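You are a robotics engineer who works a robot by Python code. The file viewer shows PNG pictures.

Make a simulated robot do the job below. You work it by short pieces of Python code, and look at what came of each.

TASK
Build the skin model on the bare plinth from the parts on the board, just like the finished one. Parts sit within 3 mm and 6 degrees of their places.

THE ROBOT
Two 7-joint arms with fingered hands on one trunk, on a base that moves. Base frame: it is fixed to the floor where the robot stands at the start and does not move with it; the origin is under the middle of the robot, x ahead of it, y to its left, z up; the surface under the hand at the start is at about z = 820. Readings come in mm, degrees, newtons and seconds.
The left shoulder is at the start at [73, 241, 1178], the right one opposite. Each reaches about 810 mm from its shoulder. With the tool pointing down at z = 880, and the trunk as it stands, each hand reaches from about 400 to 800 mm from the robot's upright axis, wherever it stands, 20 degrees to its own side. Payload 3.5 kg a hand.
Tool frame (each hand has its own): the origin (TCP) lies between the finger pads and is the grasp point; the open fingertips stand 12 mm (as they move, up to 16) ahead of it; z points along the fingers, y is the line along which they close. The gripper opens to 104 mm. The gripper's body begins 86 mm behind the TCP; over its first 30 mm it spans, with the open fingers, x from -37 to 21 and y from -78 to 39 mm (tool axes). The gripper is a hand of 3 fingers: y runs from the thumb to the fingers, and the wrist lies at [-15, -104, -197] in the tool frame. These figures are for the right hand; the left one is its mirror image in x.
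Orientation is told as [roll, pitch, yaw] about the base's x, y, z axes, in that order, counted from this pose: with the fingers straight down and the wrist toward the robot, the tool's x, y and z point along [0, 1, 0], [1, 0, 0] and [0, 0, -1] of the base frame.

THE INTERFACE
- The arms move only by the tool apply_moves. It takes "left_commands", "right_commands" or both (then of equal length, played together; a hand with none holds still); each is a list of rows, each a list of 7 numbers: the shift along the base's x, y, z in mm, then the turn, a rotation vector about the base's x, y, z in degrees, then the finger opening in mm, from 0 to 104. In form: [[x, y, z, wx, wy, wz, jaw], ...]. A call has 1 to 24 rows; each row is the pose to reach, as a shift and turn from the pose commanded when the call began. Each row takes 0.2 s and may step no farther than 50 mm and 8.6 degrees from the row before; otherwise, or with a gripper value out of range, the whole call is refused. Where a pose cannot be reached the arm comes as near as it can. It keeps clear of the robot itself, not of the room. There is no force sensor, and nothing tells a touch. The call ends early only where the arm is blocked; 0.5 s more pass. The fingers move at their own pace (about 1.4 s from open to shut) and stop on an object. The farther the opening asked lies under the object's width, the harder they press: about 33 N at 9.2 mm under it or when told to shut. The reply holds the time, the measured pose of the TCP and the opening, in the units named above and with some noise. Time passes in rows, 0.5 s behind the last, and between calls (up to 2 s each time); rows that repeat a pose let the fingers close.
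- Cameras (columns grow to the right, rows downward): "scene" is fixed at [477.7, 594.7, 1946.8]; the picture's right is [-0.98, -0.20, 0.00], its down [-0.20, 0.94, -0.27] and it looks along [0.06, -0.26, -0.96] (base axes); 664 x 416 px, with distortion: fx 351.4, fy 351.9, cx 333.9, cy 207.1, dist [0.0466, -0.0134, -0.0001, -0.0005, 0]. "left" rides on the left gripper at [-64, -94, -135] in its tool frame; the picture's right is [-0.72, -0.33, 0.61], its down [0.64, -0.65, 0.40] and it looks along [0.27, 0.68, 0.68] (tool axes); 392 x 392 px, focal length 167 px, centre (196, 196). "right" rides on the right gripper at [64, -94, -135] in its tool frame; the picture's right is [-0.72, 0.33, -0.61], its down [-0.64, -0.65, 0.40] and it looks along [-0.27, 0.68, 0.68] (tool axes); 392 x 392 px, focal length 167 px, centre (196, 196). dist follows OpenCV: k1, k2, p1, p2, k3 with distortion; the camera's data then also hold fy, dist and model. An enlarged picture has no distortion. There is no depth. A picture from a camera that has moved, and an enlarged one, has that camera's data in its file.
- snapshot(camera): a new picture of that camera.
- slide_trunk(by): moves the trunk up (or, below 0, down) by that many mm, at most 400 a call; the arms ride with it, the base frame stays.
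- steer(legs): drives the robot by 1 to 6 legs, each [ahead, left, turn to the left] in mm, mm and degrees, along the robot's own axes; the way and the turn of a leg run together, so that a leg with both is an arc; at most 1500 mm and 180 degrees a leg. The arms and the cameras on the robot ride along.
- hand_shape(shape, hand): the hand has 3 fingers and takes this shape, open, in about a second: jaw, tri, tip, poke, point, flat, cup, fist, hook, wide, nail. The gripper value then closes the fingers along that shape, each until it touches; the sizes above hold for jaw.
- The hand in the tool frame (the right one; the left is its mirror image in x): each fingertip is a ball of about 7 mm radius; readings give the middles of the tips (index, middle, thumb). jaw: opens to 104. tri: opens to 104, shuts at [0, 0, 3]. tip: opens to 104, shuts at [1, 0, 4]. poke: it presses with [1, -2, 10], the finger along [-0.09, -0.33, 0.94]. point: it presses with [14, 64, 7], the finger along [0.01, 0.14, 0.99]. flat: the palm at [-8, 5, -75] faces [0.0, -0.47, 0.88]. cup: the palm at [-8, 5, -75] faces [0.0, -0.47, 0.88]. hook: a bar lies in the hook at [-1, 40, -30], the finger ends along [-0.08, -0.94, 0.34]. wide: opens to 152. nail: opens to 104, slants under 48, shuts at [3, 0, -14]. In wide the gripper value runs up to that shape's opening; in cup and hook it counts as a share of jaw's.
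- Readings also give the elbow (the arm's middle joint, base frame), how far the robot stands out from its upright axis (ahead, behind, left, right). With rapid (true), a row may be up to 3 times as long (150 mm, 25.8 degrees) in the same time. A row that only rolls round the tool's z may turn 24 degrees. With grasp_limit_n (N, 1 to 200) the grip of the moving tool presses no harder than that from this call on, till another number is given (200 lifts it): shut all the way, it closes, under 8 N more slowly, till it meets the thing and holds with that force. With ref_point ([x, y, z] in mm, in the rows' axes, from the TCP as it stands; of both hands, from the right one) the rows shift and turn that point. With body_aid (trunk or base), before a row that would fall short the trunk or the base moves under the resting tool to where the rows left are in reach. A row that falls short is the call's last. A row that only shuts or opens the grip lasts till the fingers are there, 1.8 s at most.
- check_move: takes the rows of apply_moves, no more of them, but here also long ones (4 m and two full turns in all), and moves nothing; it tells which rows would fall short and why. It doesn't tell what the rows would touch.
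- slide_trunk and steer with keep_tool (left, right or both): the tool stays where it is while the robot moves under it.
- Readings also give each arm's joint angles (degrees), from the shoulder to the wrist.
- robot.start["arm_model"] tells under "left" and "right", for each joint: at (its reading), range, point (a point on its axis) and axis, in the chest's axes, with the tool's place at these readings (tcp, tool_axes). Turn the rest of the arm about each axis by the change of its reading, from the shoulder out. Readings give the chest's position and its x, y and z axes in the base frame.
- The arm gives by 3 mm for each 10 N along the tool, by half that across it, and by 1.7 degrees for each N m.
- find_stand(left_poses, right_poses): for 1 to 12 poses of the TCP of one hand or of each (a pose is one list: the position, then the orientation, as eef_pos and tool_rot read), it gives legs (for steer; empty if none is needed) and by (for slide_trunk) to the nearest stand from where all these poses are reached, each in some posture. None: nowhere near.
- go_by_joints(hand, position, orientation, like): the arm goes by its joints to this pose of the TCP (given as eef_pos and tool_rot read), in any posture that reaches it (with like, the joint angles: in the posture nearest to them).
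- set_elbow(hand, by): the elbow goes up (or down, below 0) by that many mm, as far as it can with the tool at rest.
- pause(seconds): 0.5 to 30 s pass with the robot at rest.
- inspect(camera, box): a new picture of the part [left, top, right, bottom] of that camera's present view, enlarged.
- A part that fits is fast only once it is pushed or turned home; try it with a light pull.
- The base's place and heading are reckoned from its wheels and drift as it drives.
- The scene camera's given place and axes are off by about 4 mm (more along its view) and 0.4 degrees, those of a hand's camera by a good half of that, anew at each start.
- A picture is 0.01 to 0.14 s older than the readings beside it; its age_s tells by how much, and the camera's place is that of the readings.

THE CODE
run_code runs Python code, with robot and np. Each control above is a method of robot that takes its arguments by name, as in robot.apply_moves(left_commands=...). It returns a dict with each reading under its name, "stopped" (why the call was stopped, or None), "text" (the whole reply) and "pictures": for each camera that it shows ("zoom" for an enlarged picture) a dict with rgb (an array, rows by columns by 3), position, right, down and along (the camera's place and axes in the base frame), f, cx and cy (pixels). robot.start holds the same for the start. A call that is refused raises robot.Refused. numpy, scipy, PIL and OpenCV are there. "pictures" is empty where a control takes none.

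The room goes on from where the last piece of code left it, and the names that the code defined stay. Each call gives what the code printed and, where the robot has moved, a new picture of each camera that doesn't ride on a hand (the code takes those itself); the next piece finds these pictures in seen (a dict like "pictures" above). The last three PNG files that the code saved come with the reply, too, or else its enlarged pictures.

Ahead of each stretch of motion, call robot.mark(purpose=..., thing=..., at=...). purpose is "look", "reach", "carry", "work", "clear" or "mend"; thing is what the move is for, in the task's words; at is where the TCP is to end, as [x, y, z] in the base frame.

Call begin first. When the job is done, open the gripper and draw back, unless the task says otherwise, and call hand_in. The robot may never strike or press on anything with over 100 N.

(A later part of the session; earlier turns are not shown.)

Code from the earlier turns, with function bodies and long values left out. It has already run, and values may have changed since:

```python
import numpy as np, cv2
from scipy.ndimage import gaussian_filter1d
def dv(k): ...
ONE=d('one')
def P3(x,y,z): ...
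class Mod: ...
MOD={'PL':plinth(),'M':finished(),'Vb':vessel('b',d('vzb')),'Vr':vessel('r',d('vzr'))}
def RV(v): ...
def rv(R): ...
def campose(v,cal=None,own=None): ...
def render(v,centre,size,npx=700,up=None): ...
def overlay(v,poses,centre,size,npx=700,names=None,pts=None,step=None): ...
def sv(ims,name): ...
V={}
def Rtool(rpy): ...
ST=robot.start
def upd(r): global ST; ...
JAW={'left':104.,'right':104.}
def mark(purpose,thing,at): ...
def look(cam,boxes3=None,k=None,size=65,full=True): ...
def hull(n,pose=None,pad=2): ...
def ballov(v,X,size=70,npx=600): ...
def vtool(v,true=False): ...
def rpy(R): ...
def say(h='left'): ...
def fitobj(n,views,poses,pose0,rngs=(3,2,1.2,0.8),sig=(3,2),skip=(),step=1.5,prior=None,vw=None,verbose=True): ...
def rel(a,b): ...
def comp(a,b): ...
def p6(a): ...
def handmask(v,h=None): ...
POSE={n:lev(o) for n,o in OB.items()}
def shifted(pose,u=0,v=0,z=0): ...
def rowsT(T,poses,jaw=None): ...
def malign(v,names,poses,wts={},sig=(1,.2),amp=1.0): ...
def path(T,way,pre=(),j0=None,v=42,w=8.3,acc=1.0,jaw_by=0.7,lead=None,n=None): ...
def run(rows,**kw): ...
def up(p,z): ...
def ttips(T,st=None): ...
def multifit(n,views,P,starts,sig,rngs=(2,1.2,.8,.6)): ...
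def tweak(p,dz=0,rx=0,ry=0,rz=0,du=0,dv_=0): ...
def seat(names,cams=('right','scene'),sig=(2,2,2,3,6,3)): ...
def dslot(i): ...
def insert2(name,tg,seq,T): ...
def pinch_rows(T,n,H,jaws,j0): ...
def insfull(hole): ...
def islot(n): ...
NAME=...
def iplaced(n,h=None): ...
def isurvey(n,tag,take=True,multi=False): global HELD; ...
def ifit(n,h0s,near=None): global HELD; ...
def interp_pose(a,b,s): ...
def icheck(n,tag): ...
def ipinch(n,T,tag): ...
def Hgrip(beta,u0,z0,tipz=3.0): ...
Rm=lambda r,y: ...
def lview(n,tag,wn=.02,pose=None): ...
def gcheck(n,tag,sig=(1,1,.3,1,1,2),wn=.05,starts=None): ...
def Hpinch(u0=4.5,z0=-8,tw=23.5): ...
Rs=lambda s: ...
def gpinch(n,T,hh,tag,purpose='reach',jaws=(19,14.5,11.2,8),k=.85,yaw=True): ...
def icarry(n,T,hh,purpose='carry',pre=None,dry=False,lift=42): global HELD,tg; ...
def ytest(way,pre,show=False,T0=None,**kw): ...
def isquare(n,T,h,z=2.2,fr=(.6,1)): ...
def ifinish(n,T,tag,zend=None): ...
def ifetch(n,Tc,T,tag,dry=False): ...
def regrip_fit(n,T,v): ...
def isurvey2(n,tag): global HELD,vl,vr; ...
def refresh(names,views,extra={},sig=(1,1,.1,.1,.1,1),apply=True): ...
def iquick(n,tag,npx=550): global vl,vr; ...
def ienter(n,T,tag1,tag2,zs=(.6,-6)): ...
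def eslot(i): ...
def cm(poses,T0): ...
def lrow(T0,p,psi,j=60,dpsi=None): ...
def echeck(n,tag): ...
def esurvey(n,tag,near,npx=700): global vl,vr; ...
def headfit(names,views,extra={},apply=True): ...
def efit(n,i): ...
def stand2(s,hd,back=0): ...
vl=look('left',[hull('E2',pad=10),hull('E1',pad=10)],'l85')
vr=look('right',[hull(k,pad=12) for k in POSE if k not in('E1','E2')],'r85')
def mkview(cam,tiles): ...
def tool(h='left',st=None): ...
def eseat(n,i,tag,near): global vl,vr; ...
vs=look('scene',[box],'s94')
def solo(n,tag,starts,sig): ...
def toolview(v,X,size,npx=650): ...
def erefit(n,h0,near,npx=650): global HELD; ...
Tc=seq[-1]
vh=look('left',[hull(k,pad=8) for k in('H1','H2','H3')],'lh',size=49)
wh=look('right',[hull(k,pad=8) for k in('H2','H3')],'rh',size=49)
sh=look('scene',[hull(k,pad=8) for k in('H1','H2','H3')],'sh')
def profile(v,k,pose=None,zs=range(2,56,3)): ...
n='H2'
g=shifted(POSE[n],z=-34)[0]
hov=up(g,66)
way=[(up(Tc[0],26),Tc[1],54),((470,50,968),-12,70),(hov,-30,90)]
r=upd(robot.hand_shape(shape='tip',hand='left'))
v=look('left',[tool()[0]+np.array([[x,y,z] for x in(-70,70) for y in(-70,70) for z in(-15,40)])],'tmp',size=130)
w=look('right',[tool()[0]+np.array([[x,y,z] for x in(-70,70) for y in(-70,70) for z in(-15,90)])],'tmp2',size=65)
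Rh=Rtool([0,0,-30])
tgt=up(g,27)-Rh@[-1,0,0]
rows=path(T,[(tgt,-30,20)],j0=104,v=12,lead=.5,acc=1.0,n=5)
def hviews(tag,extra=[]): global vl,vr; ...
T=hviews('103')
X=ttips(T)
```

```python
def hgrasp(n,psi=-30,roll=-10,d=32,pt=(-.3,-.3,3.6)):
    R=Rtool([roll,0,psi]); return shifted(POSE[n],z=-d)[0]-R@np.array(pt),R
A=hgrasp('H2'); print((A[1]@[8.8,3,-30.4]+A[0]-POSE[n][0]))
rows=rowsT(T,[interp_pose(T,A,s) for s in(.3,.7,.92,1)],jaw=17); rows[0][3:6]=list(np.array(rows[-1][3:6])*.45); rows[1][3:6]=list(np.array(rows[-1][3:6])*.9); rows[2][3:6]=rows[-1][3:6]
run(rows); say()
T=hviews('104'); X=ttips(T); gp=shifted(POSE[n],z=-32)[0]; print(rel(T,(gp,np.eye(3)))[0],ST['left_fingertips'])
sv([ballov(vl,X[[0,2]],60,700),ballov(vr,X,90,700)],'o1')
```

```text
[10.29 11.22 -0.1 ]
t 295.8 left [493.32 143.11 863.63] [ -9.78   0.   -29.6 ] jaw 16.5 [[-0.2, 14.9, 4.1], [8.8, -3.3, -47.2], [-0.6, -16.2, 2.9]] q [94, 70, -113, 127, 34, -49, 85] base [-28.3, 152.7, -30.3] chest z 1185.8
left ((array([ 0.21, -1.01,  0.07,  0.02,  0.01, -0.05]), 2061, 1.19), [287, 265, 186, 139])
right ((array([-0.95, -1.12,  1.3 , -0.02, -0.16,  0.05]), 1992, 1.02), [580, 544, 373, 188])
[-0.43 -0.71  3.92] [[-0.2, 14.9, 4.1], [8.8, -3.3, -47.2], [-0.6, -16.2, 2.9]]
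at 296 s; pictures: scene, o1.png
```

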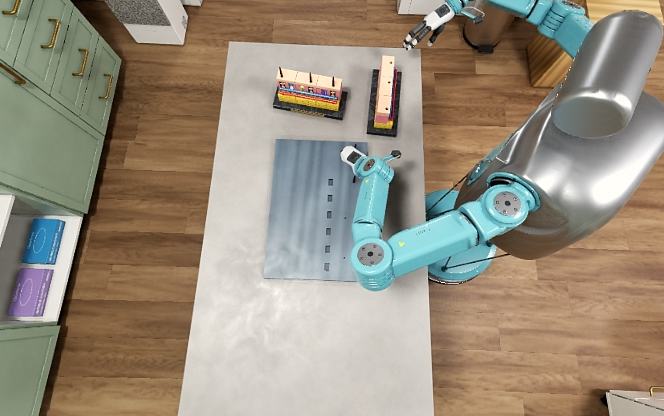

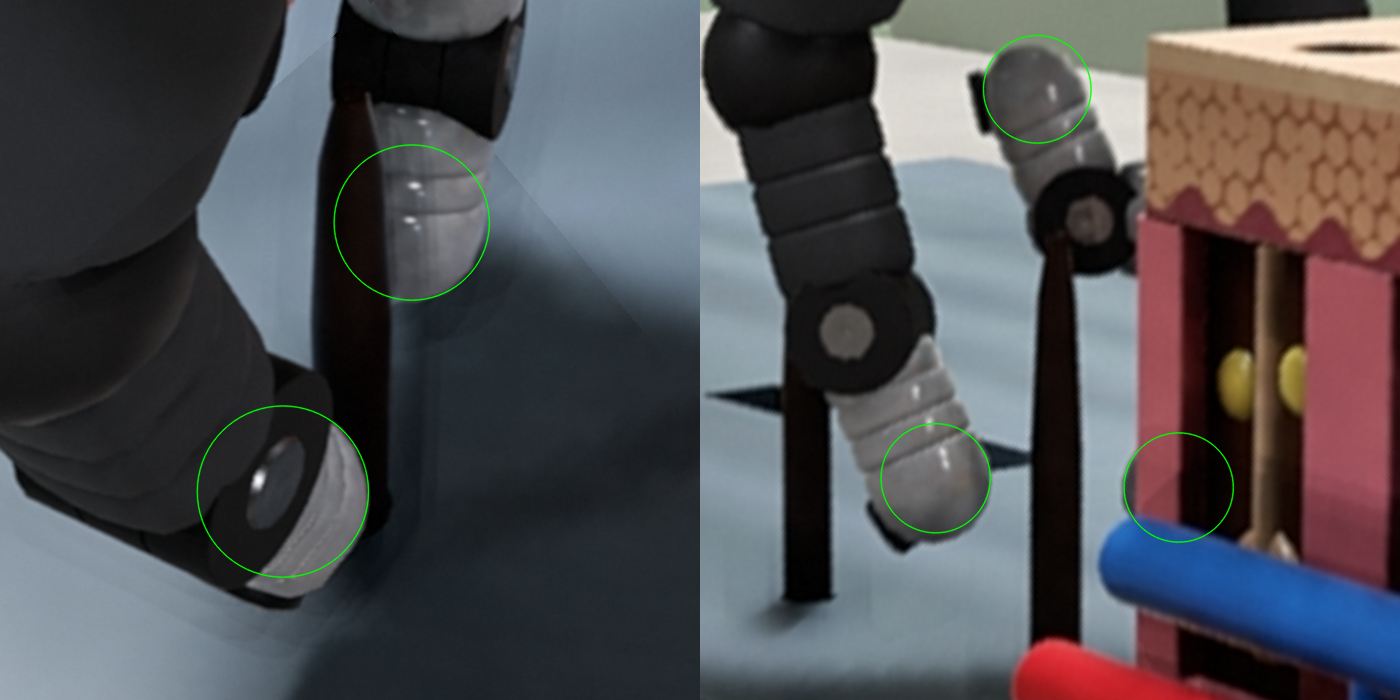

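```python
mark('reach',NAME[n],T[0]); run([[0]*6+[0],[0]*6+[0]],grasp_limit_n=5); say()
def hair2(L):
    m=Mod(); m.post(0,0,-(L-1.5)*ONE,-28*ONE,3.28*ONE)
    for z,r in((26,3.2),(21,3.0),(16,2.8),(11,2.58)): m.post(0,0,-(z+1.3)*ONE,-(z-1.3)*ONE,r*ONE)
    m.post(0,0,-5.6*ONE,-4.4*ONE,2.0*ONE); m.line(P3(-1.8,0,0),P3(1.8,0,0),'tip'); m.line(P3(0,-1.8,0),P3(0,1.8,0),'tip')
    m.box.append((P3(-2.3,-2.3,-L),P3(2.3,2.3,-26))); return m
for k in('H1','H2','H3'): MOD[k]=hair2(56)
def hfit(n,h0,T,starts=None,sig=(1.5,1.5,1,5,5,.01),views=None):
    gp=shifted(h0,z=-32); st=starts or [shifted(tweak(gp,0,rx,ry),z=32) for rx in(-3,0,3) for ry in(-3,0,3)]
    h=multifit(n,views or [vl,vr],{k:a for k,a in POSE.items() if k!=n},st,sig,rngs=(1.5,1,.7)); ax=h[1][:,2]; tp=ttips(T)[[0,2]]
    print(' tip',h[0],'lean x,y',np.degrees(ax[:2]),'in tool: pinch pt',rel(T,shifted(h,z=-32))[0],'axis',np.degrees(T[1].T@ax)[:2],'tips below hair tip',(h[0]-tp)@ax); return h
T=hviews('105'); h=hfit(n,POSE[n],T); X=ttips(T)
sv([overlay(vl,{**POSE,n:h},T[0],60,700,[n]),overlay(vr,{**POSE,n:h},T[0],90,700,[n])],'o1')
```

```text
t 297.1 left [493.34 143.29 863.59] [ -9.72   0.   -29.64] jaw 4.3 [[-0.5, 8.7, 3.2], [8.3, -2.8, -50.6], [0.0, -9.2, 3.2]] q [94, 70, -113, 127, 34, -49, 85] base [-28.3, 152.7, -30.3] chest z 1185.8
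left ((array([ 0.37, -0.55,  0.  ,  0.03, -0.01, -0.1 ]), 2049, 1.13), [294, 287, 214, 142])
right ((array([-0.96, -1.17,  1.27, -0.02, -0.16,  0.04]), 2003, 1.02), [583, 554, 375, 192])
 scores [47, 46, 45, 44, 44, 44]
 tip [493.4  141.47 893.6 ] lean x,y [ 1.55 -0.09] in tool: pinch pt [-0.94 -0.27  2.28] axis [-9.08  1.52] tips below hair tip [32.74 33.29]
at 297 s; pictures: scene, o1.png
```

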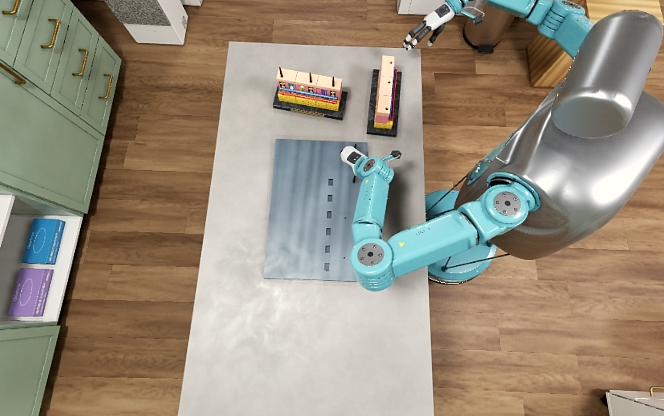

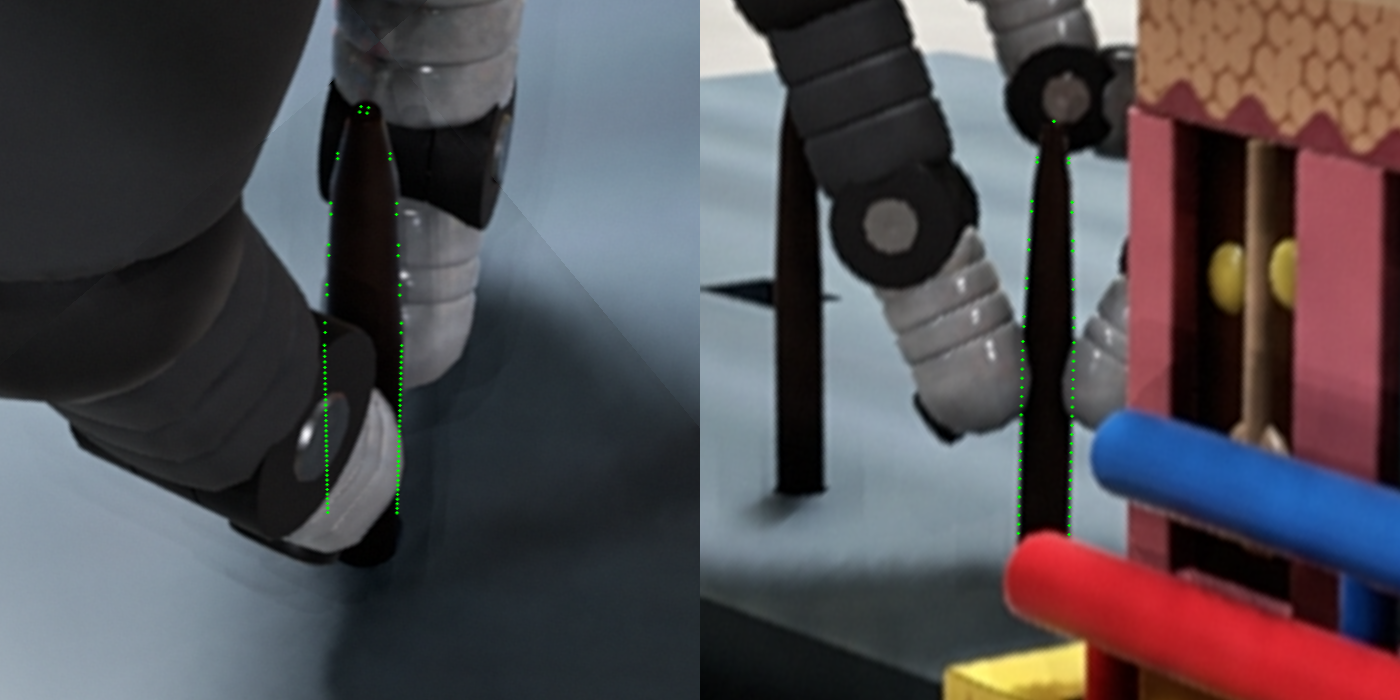

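```python
HELD=rel(T,h); mark('carry',NAME[n],shifted(eslot(3),15,-9.5,26)[0]); run([[0,0,z,0,0,0,0] for z in(2,6)]); say()
T=hviews('106'); h=hfit(n,comp(T,HELD),T)
sv([overlay(vl,{**POSE,n:h},T[0],60,600,[n]),overlay(vr,{**POSE,n:h},T[0],90,600,[n])],'o1')
```

```text
t 297.9 left [493.17 142.03 869.82] [ -9.7    0.02 -29.71] jaw 3.5 [[-0.5, 8.7, 3.2], [9.3, -2.1, -56.2], [0.0, -9.2, 3.2]] q [95, 70, -113, 128, 35, -50, 84] base [-28.3, 152.7, -30.3] chest z 1185.8
left ((array([ 0.25, -0.02, -0.58,  0.05,  0.03,  0.02]), 2062, 1.21), [314, 300, 221, 129])
right ((array([-1.06, -1.05,  1.12,  0.  , -0.12,  0.03]), 1890, 0.92), [549, 527, 333, 158])
 scores [49, 46, 46, 45, 45, 44]
 tip [492.48 141.21 898.58] lean x,y [ 0.9  -0.01] in tool: pinch pt [-1.2  -0.94  2.74] axis [-9.24  0.87] tips below hair tip [32.42 32.78]
at 298 s; pictures: scene, o1.png
```

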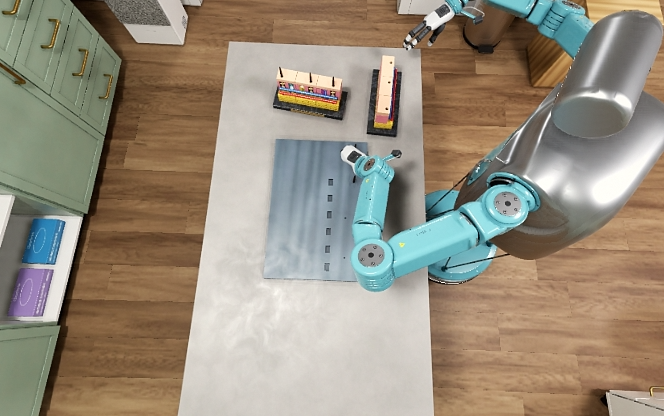

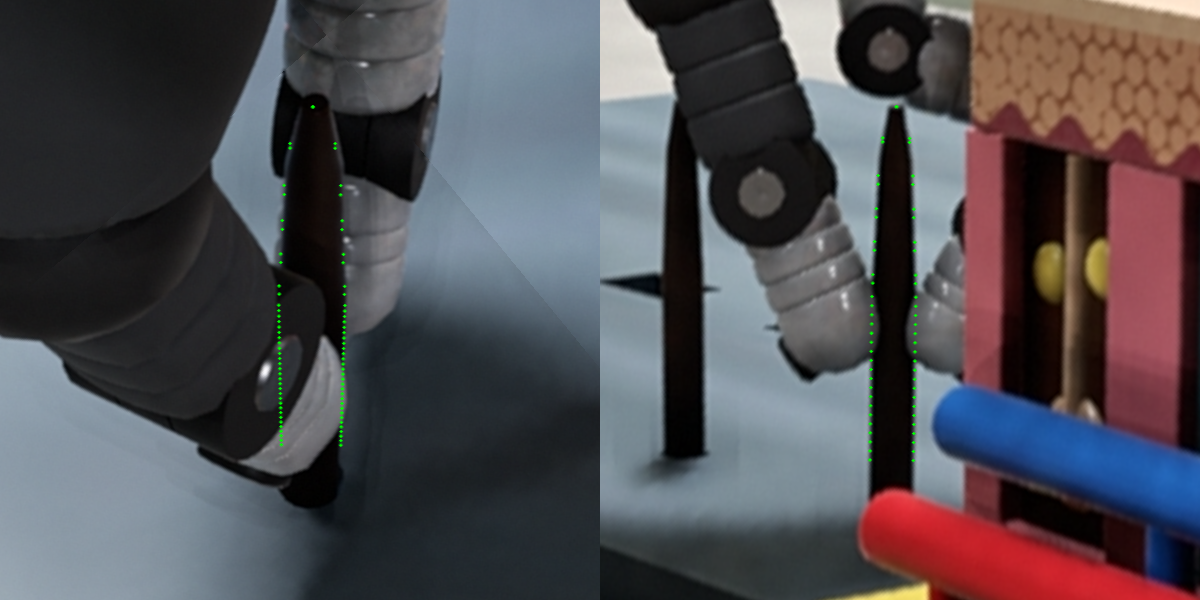

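```python
def cmp2(k1,k2,X=(-2,-2,-8),size=55):
    a=toolview(V[k1],X,size); b=toolview(V[k2],X,size); f=lambda im: (255*(cv2.cvtColor(im,cv2.COLOR_RGB2GRAY)/255.)**.55).astype(np.uint8); ga,gb=f(a),f(b); sv([b,np.dstack([ga,gb,gb])],'o2')
cmp2('l105','l106')
```

```text
at 298 s; pictures: o2.png
```

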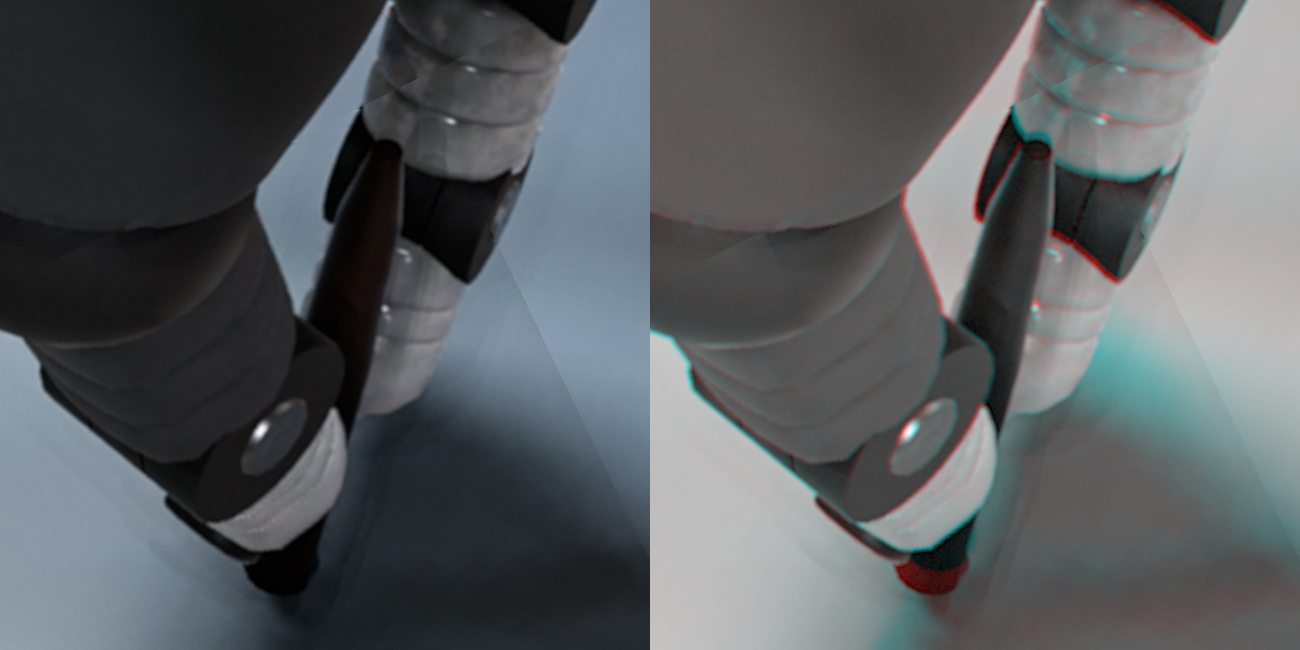

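```python
HOLE={'H2':(3,15),'H1':(2,15),'H3':(1,-15)}
def holept(n): i,u=HOLE[n]; return shifted(POSE['E%d'%i],np.sign(u)*dv('ex'),dv('ey'),dv('He'))[0]
def htool(tip,psi,T,H):
    "tool pose that holds the hair upright with its tip at tip"
    a=H[1][:,2]; R=Rtool([-10,0,psi]); ax=R@a; R=RV(np.degrees(np.cross(ax,[0,0,1.])))@R
    return np.array(tip)-R@H[0],R
print(dv('ex'),dv('ey'))
HELD=(np.array(rel(T,h)[0]),rel(T,h)[1]); tp=htool(up(holept(n),80),-40,T,HELD); p=T[0]; print(tp[0],rpy(tp[1]))
Rs=lambda s: RV(rv(tp[1]@T[1].T)*s)@T[1]
way=[(up(p,45),T[1],None),((484,95,975),Rs(.2),None),((462,-30,1003),Rs(.6),None),(tp[0]+[2,36,16],tp[1],None),(tp[0],tp[1],None)]
rows=path(T,way,pre=[[0,0,z,0,0,0,0] for z in(4,11,22)],v=40,lead=1,acc=1.7); print(len(rows)); print(np.round(np.array(rows)[:,:3]+p).tolist())
run(rows); POSE.pop(n); say()
T=hviews('107',[hull('E3')]); h0=comp(T,HELD); h=hfit(n,h0,T)
sv([overlay(vl,{**POSE,n:h},up(T[0],-15),100,700,[n,'E3']),overlay(vr,{**POSE,n:h},up(T[0],-12),110,700,[n,'E3'])],'o1')
```

```text
15.01978978774035 -9.430012045660588
[ 441.32 -200.79  989.1 ] [ -9.28  -0.87 -40.01]
16
[[494.0, 142.0, 873.0], [494.0, 142.0, 880.0], [494.0, 142.0, 891.0], [494.0, 142.0, 910.0], [491.0, 129.0, 944.0], [486.0, 103.0, 970.0], [479.0, 70.0, 985.0], [473.0, 34.0, 995.0], [466.0, -2.0, 1001.0], [461.0, -39.0, 1003.0], [455.0, -76.0, 1004.0], [449.0, -113.0, 1005.0], [445.0, -150.0, 1005.0], [442.0, -177.0, 1003.0], [442.0, -193.0, 994.0], [441.0, -201.0, 989.0]]
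t 301.5 left [ 440.57 -201.27  990.48] [ -9.57  -0.68 -40.14] jaw 3.5 [[-0.5, 8.7, 3.2], [9.3, -2.1, -56.2], [0.0, -9.2, 3.2]] q [105, 8, -99, 80, 65, -60, 77] base [-28.3, 152.7, -30.3] chest z 1184.0
left ((array([-0.01, -0.56, -0.73, -0.05, -0.09,  0.01]), 1827, 1.06), [455, 454, 364, 185])
right ((array([-1.01, -1.08,  1.48, -0.01, -0.16,  0.03]), 2014, 0.99), [600, 485, 380, 171])
 scores [44, 42, 42, 40, 37, 36]
 tip [ 440.45 -202.96 1021.17] lean x,y [ 0.88 -1.74] in tool: pinch pt [-0.9   0.36  1.93] axis [-10.16   2.47] tips below hair tip [32.96 33.82]
at 301 s; pictures: scene, o1.png
```

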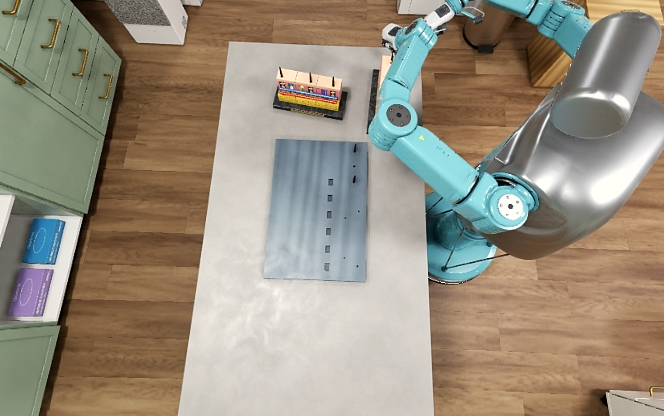

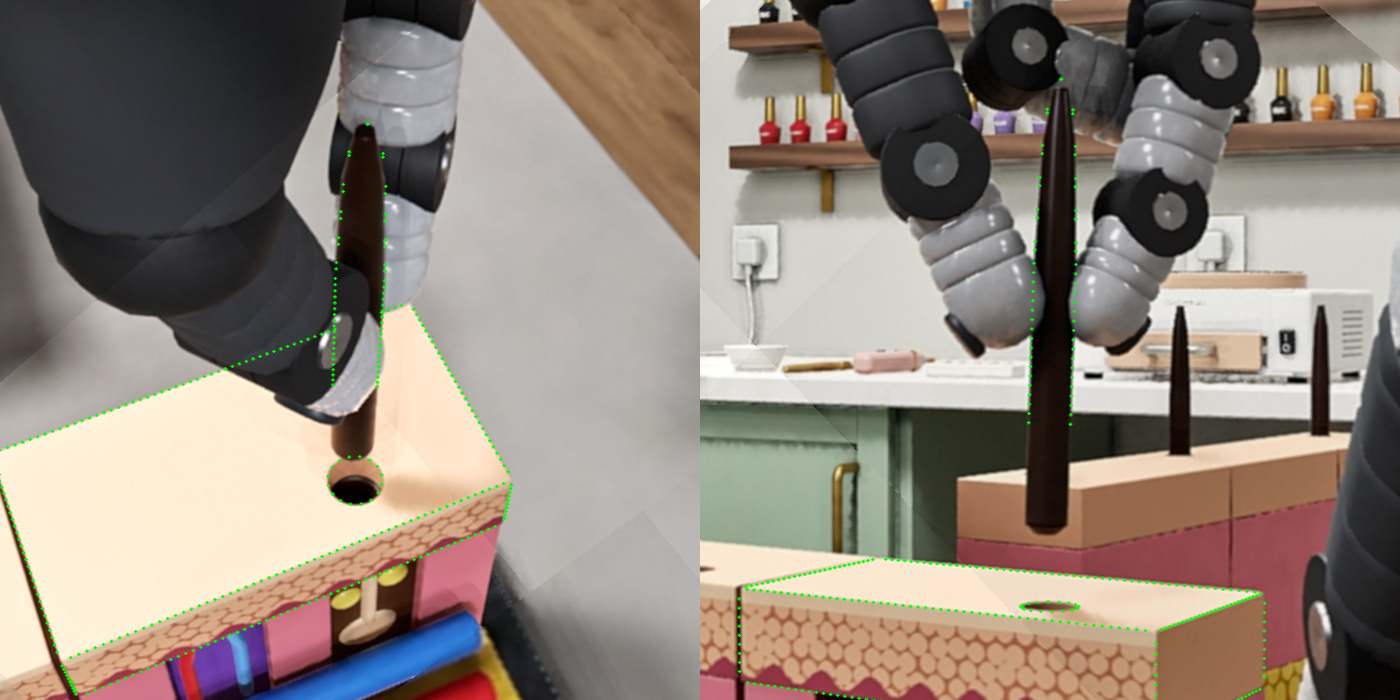

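```python
def axial(v,h,zs):
    "darkness profile along the hair's axis"
    o,Rc=campose(v); X=h[0]+np.outer(zs,h[1][:,2]); q=(X-o)@Rc; x=q[:,:2]/q[:,2:]; g=np.full(len(zs),np.nan)
    for t in sorted(v['tiles'],key=lambda t:t['f']):
        u=x*t['f']+[t['cx'],t['cy']]-.5; ok=((u>2)&(u<t['rgb'].shape[0]-3)).all(1)
        if ok.any(): g[ok]=cv2.remap(t['rgb'].astype(np.float32).mean(2),u[None,ok,0].astype(np.float32),u[None,ok,1].astype(np.float32),cv2.INTER_CUBIC)[0]
    return g
def ends(v,h):
    zs=np.arange(-4,4,.05); g=gaussian_filter1d(axial(v,h,zs),4,order=1); a=zs[g.argmax()]
    zs=np.arange(-75,-65,.05); g=gaussian_filter1d(axial(v,h,zs),4,order=1); return a,zs[g.argmin()]
print(ends(vr,h))
def hair3(L=68):
    m=hair2(L); return m
MOD['H2']=hair3()
a,b=ends(vr,h); HL=a-b-.3; print('length',HL); h=shifted(h,z=a)
def hmeas(n,h0,T,size=100):
    global HELD
    h=hfit(n,h0,T,sig=(1.5,1.5,.01,4,4,.01)); a,b=ends(vr,h); print(' ends',a,b+HL)
    h=shifted(h,z=(a+b+HL)/2 if abs(a-b-HL)<1.2 and (h[0][2]-HL>holept(n)[2]+3) else a); HELD=rel(T,h)
    c=holept(n); s=(c[2]-h[0][2])/h[1][2,2]; print(' axis at hole level minus hole',(h[0]+s*h[1][:,2]-c)[:2],'foot above top',shifted(h,z=-HL)[0][2]-c[2],'tip above top',h[0][2]-c[2])
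    e='E%d'%HOLE[n][0]; sv([overlay(vl,{**POSE,n:h},up(T[0],-15),size*.85,650,[n,e]),overlay(vr,{**POSE,n:h},up(T[0],-8),size,650,[n,e])],'o1'); return h
refresh(['E3'],[vl,vr],{n:h})
h=hmeas(n,h,T)
```

```text
(np.float64(-1.4000000000000092), np.float64(-71.35000000000021))
length 69.6500000000002
 fit E3 [('l', 182, 0.43), ('r', 218, 0.67)] sd [0.04 0.03 0.03 0.05 0.07 0.08]
E3 moved [-0.    0.01  0.05  0.02 -0.01  0.06]
 scores [61, 60, 60, 60, 60, 60]
 tip [ 440.85 -202.61 1019.79] lean x,y [ 1.3  -1.41] in tool: pinch pt [-0.44  0.36  3.26] axis [-9.64  2.58] tips below hair tip [31.55 32.44]
 ends 0.04999999999998561 -0.25000000000008527
 axis at hole level minus hole [-0.6   0.84] foot above top 11.49996018603008 tip above top 81.11072928838757
at 301 s; pictures: o1.png
```

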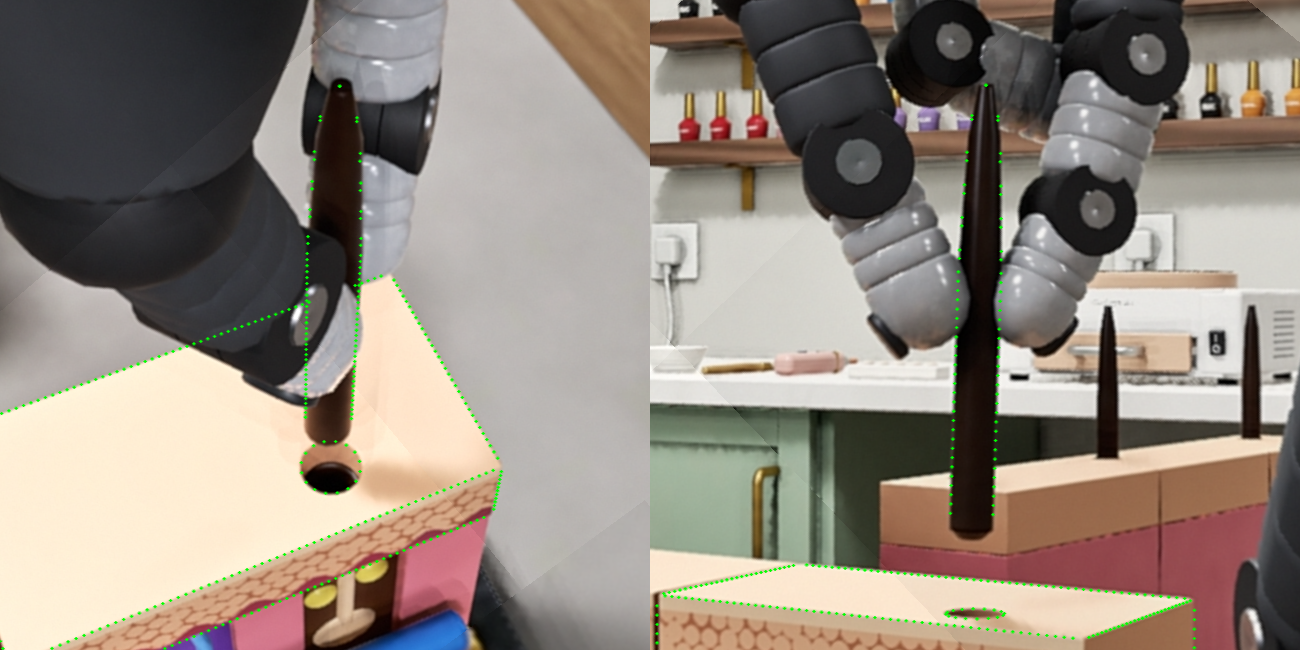

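```python
def hrows(n,T,h,zs,off=(0,0)):
    "rows that put the hair upright on the hole with its tip zs above the plate"
    H=rel(T,h); R=RV(np.degrees(np.cross(h[1][:,2],[0,0,1.])))@T[1]; c=holept(n)+POSE['E%d'%HOLE[n][0]][1]@[off[0],off[1],0]
    seq=[(up(c,z)-R@H[0],R) for z in zs]; return rowsT(T,seq),seq[-1]
rows,Tc=hrows(n,T,h,[HL+7,HL+2.5,HL-4],(0,.3)); mark('work',NAME[n],up(holept(n),17)); run(rows); say()
T=hviews('108',[hull('E3')]); MOD[n]=hair2(63); h=hmeas(n,comp(T,HELD),T)
```

```text
t 302.5 left [ 440.06 -200.66  974.36] [ -9.71  -2.59 -40.16] jaw 3.5 [[-0.5, 8.7, 3.2], [9.3, -2.1, -56.2], [0.0, -9.2, 3.2]] q [104, 8, -102, 82, 60, -58, 81] base [-28.3, 152.7, -30.3] chest z 1187.6
left ((array([-1.12, -0.27,  0.53, -0.08, -0.17,  0.  ]), 1760, 1.1), [431, 239, 173, 165])
right ((array([-1.04, -0.8 ,  1.52, -0.  , -0.15,  0.04]), 1966, 0.98), [575, 449, 363, 173])
 scores [56, 55, 55, 55, 54, 54]
 tip [ 440.44 -200.99 1003.24] lean x,y [0.14 0.04] in tool: pinch pt [-0.72 -0.14  3.43] axis [-9.42  2.69] tips below hair tip [31.39 32.32]
 ends 0.499999999999984 4.249999999999659
 axis at hole level minus hole [0.68 0.42] foot above top -4.484255233320255 tip above top 65.16552595298697
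at 302 s; pictures: scene, o1.png
```

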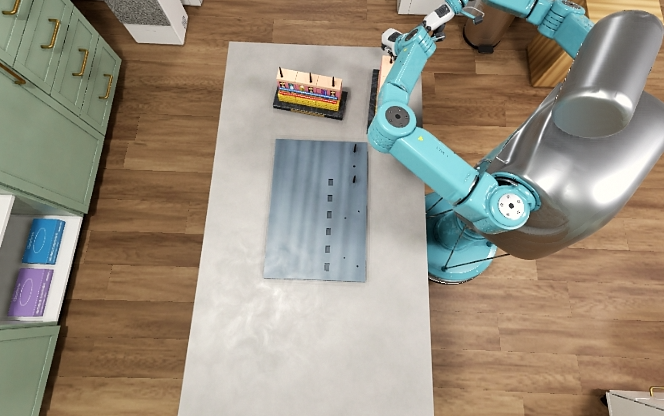

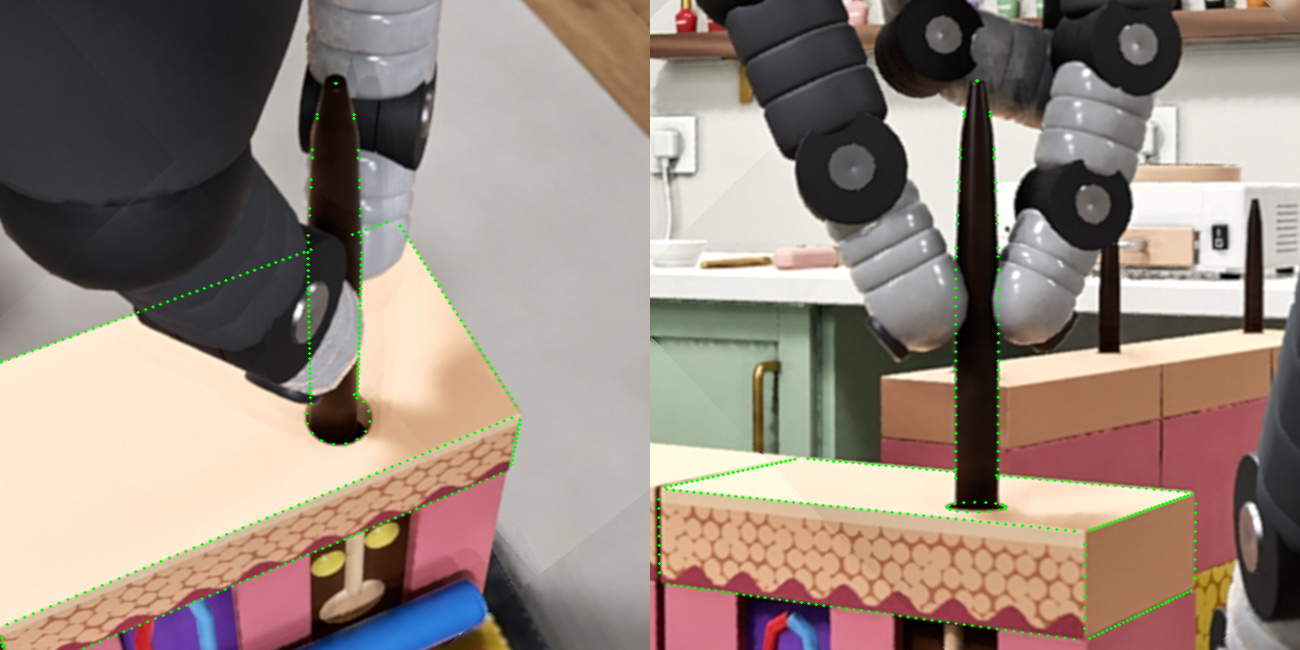

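```python
rows,Tc=hrows(n,T,h,[60,53,47.5,44.6],(-.1,.35)); run(rows); say()
T=hviews('109',[hull('E3')]); MOD[n]=hair2(44); h=hmeas(n,comp(T,HELD),T)
```

```text
t 303.5 left [ 440.17 -200.68  955.6 ] [ -9.78  -2.62 -40.17] jaw 3.5 [[-0.5, 8.7, 3.2], [9.3, -2.1, -56.2], [0.0, -9.2, 3.2]] q [102, 8, -102, 82, 57, -57, 82] base [-28.3, 152.7, -30.3] chest z 1187.7
left ((array([ 0.41,  0.11,  0.42, -0.03, -0.24, -0.02]), 1617, 1.0), [414, 412, 310, 167])
right ((array([-1.02, -0.85,  1.38,  0.02, -0.13,  0.04]), 1886, 0.98), [569, 507, 358, 189])
 scores [38, 38, 37, 37, 36, 36]
 tip [ 439.32 -201.49  985.  ] lean x,y [-0.19  0.12] in tool: pinch pt [-0.69  0.08  2.93] axis [-9.6   2.42] tips below hair tip [31.93 32.77]
 ends 3.1499999999999746 -3.399999999999906
 axis at hole level minus hole [-0.13 -0.14] foot above top -20.075831532309962 tip above top 49.57360905746464
at 303 s; pictures: scene, o1.png
```

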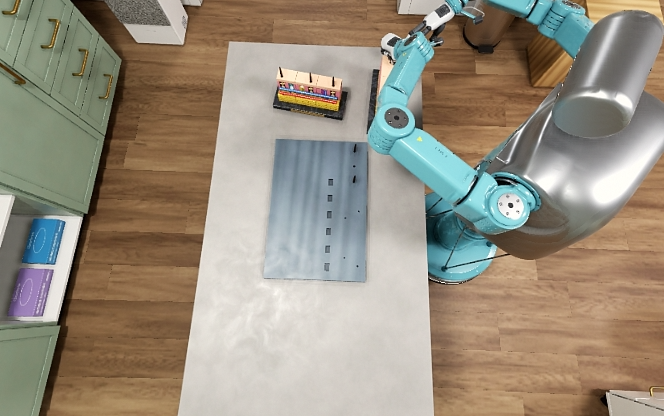

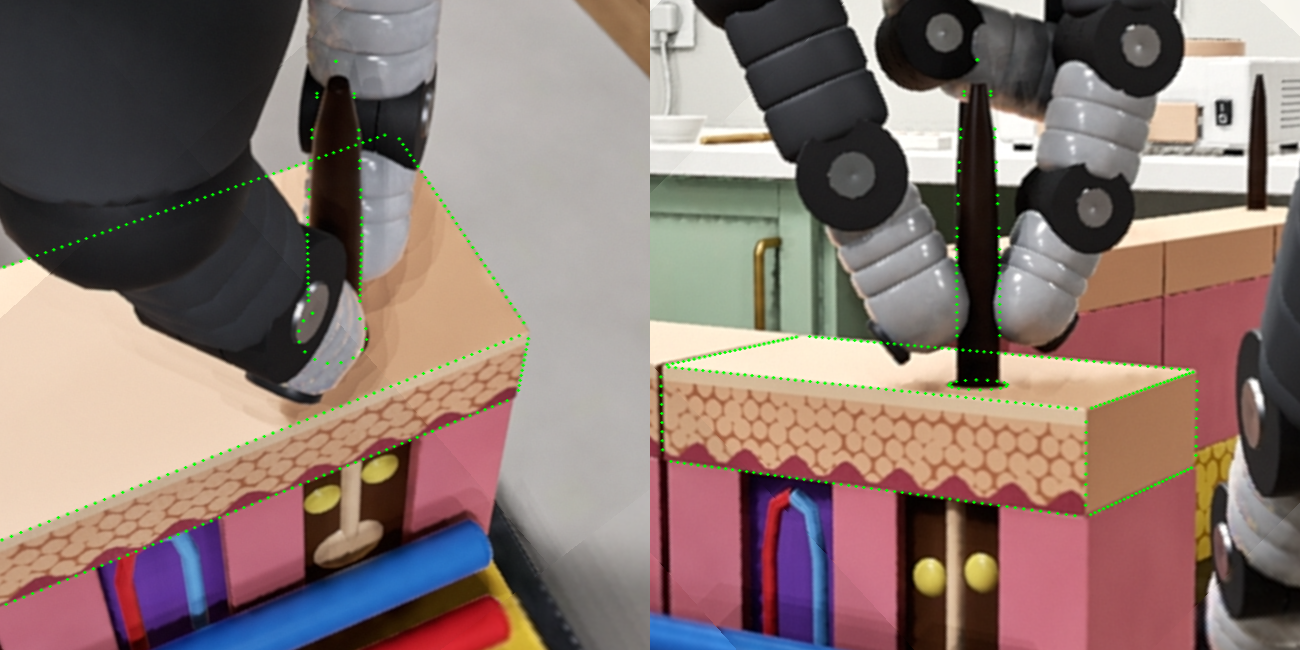

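```python
def hplaced(n,tipz=45.6):
    POSE[n]=(up(holept(n),tipz),np.eye(3)); MOD[n]=hair2(44)
def hfetch(n,Tc,tag,dry=False):
    A=hgrasp(n); p=Tc[0]; Rs=lambda s: RV(rv(A[1]@Tc[1].T)*s)@Tc[1]
    way=[(up(p,44),Tc[1],20)]
    if p[1]<-100: way.append(((462,max(p[1]+110,-40),1012),Rs(.3),20))
    way+=[((A[0][0]-6,A[0][1]-36,962),Rs(.9),20),(up(A[0],45),A[1],20),(up(A[0],0),A[1],18)]
    rows=path(Tc,way,pre=[[0,0,.8,0,0,0,0],[0,0,.8,0,0,0,20],[0,0,14,0,0,0,20]],v=44,lead=1,acc=2.2); print(len(rows)); print(np.round(np.array(rows)[:,:3]+p).tolist())
    if dry: print(robot.check_move(left_commands=rows)['text']); return
    mark('reach',NAME[n],A[0]); run(rows); say()
    T=hviews(tag); X=ttips(T); gp=shifted(POSE[n],z=-32)[0]; print('hair in tool',rel(T,(gp,np.eye(3)))[0],ST['left_fingertips'])
    return T
hplaced('H2'); n='H1'; hfetch(n,Tc,'110',dry=True)
```

```text
15
[[441.0, -200.0, 955.0], [441.0, -200.0, 955.0], [441.0, -200.0, 968.0], [441.0, -200.0, 990.0], [444.0, -166.0, 1006.0], [449.0, -123.0, 1009.0], [455.0, -80.0, 1011.0], [463.0, -36.0, 1012.0], [477.0, 3.0, 999.0], [491.0, 37.0, 976.0], [499.0, 68.0, 946.0], [502.0, 87.0, 917.0], [502.0, 88.0, 890.0], [502.0, 88.0, 873.0], [502.0, 88.0, 864.0]]
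every row is in reach
left fingertips at the last pose, as now bent (base frame): [[508.0, 83.0, 860.0], [509.0, 106.0, 918.0], [494.0, 93.0, 861.0]]
at 303 s; pictures: scene
```

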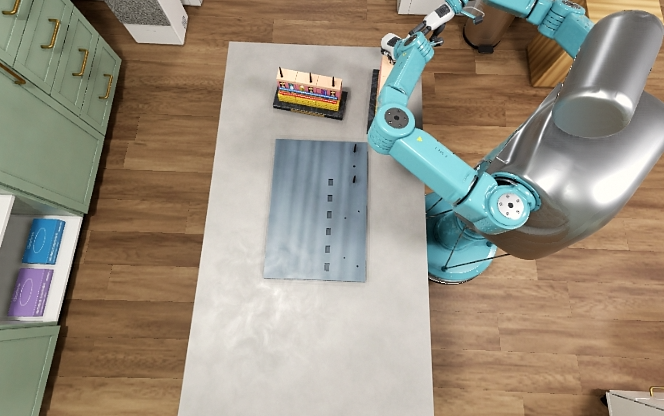

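```python
def hfetch(n,Tc,tag):
    A=hgrasp(n); p=Tc[0]; Rs=lambda s: RV(rv(A[1]@Tc[1].T)*s)@Tc[1]
    way=[(up(p,52),Tc[1],20)]
    if p[1]<-100: way.append(((462,max(p[1]+110,-40),1012),Rs(.3),20))
    way+=[((A[0][0]-6,A[0][1]-36,962),Rs(.9),20),(up(A[0],48),A[1],20),(up(A[0],0),A[1],18)]
    rows=path(Tc,way,pre=[[0,0,.8,0,0,0,0],[0,0,.8,0,0,0,20],[0,0,16,0,0,0,20],[0,0,42,0,0,0,20]],v=44,lead=.5,acc=2.2); print(len(rows)); print(np.round(np.array(rows)[:,:3]+p).tolist())
    mark('reach',NAME[n],A[0]); run(rows); say()
    T=hviews(tag,[hull(k,pad=6) for k in('H1','H2','H3') if k!=n]); X=ttips(T); gp=shifted(POSE[n],z=-32)[0]; print('hair in tool',rel(T,(gp,np.eye(3)))[0],ST['left_fingertips'])
    return T
T=hfetch('H1',Tc,'110'); h=hfit(n,POSE[n],T,views=[vl],starts=[POSE[n]],sig=(1,1,.01,.3,.3,.01))
sv([overlay(vl,{**POSE,n:h},T[0],60,650,[n]),overlay(vr,POSE,up(holept('H2'),15),90,650,['H2','E3'])],'o1')
```

```text
16
[[441.0, -200.0, 955.0], [441.0, -200.0, 955.0], [441.0, -200.0, 970.0], [441.0, -200.0, 996.0], [442.0, -184.0, 1009.0], [447.0, -143.0, 1011.0], [452.0, -102.0, 1011.0], [458.0, -62.0, 1012.0], [467.0, -22.0, 1010.0], [481.0, 13.0, 993.0], [494.0, 43.0, 970.0], [500.0, 73.0, 942.0], [502.0, 88.0, 913.0], [502.0, 88.0, 888.0], [502.0, 88.0, 872.0], [502.0, 88.0, 864.0]]
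t 308.0 left [501.31  86.48 863.85] [-10.14  -0.11 -30.29] jaw 19.8 [[0.7, 16.3, 4.0], [9.3, -2.7, -47.0], [-0.9, -16.8, 3.2]] q [94, 59, -111, 120, 36, -51, 89] base [-28.3, 152.7, -30.3] chest z 1187.5
left ((array([-0.86,  0.69, -0.52, -0.15, -0.1 , -0.09]), 2276, 1.22), [366, 314, 204, 182])
right ((array([-0.92, -1.23,  1.47, -0.03, -0.17,  0.02]), 2035, 0.94), [597, 496, 350, 155])
hair in tool [0.42 0.04 3.73] [[0.7, 16.3, 4.0], [9.3, -2.7, -47.0], [-0.9, -16.8, 3.2]]
 scores [24]
 tip [500.74  87.51 892.22] lean x,y [0.05 0.16] in tool: pinch pt [ 0.33 -0.56  3.74] axis [-9.91  0.02] tips below hair tip [32.31 31.26]
at 308 s; pictures: scene, o1.png
```

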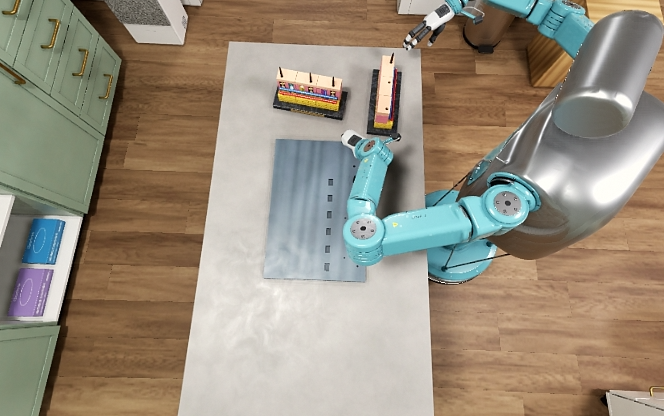

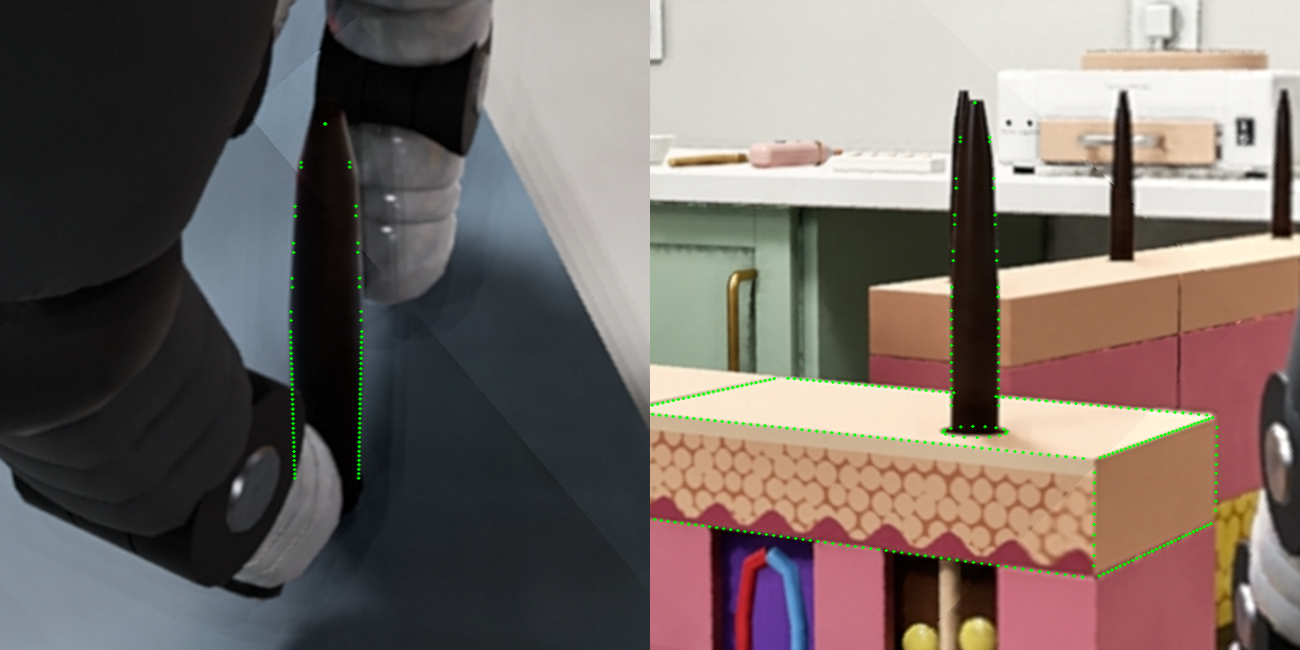

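```python
def hpinch(n,T,h,tag,k=.8):
    global HELD
    e=rel(T,shifted(h,z=-32))[0]-[-.4,-.5,3.6]; e[2]=0; dl=T[1]@e*k; print('shift',dl)
    run([list(dl)+[0,0,0,14],list(dl)+[0,0,0,0],list(dl)+[0,0,0,0]],grasp_limit_n=5); say()
    T=hviews(tag); h=hfit(n,h,T,views=[vl,vr] if n!='H1' else [vl]); HELD=rel(T,h)
    a=toolview(V['l106'],(-2,-2,-8),55); b=toolview(vl,(-2,-2,-8),55); f=lambda im: (255*(cv2.cvtColor(im,cv2.COLOR_RGB2GRAY)/255.)**.55).astype(np.uint8); sv([overlay(vl,{**POSE,n:h},T[0],55,650,[n]),np.dstack([f(a),f(b),f(b)])],'o1'); return T,h
T,h=hpinch('H1',T,h,'111')
```

```text
shift [ 0.25  0.52 -0.1 ]
t 310.1 left [501.26  85.87 864.89] [-10.14  -0.13 -30.28] jaw 0.2 [[-1.7, 8.1, 4.4], [9.8, -3.0, -53.2], [-0.1, -10.7, 3.5]] q [94, 59, -111, 120, 36, -51, 89] base [-28.3, 152.7, -30.3] chest z 1187.5
left ((array([-0.9 ,  0.59, -0.91, -0.14, -0.11, -0.08]), 2296, 1.27), [372, 362, 277, 198])
right ((array([-0.96, -1.19,  1.21, -0.02, -0.14,  0.  ]), 1953, 1.04), [568, 537, 325, 149])
 scores [11, 10, 8, 7, 7, 6]
 tip [502.83  86.88 892.17] lean x,y [ 3.74 -1.  ] in tool: pinch pt [ 0.45 -0.71  4.7 ] axis [-9.03  3.86] tips below hair tip [30.77 31.4 ]
at 310 s; pictures: scene, o1.png
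```

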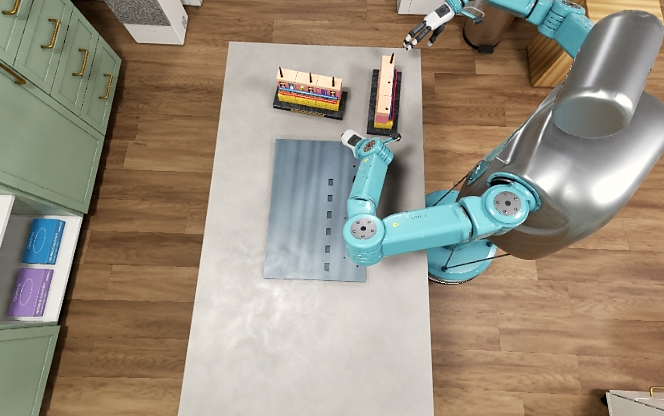

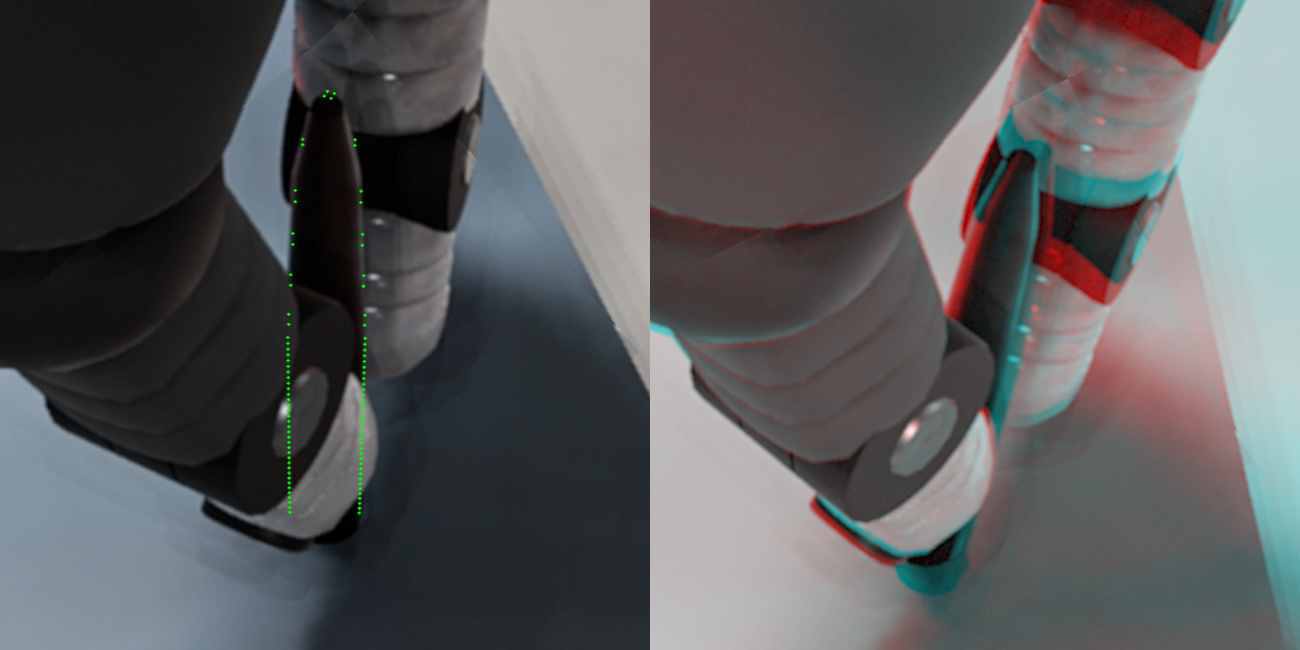

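```python
mark('carry',NAME[n],up(holept(n),17)); run([[0,0,z,0,0,0,0] for z in(2,6)]); say()
T=hviews('112'); h=hfit(n,comp(T,HELD),T,views=[vl]); cmp2('l111','l112')
```

```text
t 310.9 left [501.46  88.89 870.13] [-10.12  -0.12 -30.24] jaw 0.2 [[-1.7, 8.1, 4.4], [8.9, -3.3, -57.5], [-0.1, -10.7, 3.5]] q [94, 59, -111, 121, 37, -51, 88] base [-28.3, 152.7, -30.3] chest z 1187.5
left ((array([ 0.43, -0.65, -0.02, -0.08, -0.07, -0.02]), 2349, 1.22), [385, 380, 347, 257])
right ((array([-0.9 , -1.12,  1.25, -0.02, -0.15,  0.01]), 2014, 0.98), [590, 554, 356, 170])
 scores [10, 10, 9, 9, 8, 8]
 tip [502.32  88.68 897.92] lean x,y [0.41 1.23] in tool: pinch pt [0.89 0.41 3.97] axis [-8.79 -0.15] tips below hair tip [32.05 31.36]
at 311 s; pictures: scene, o2.png
```

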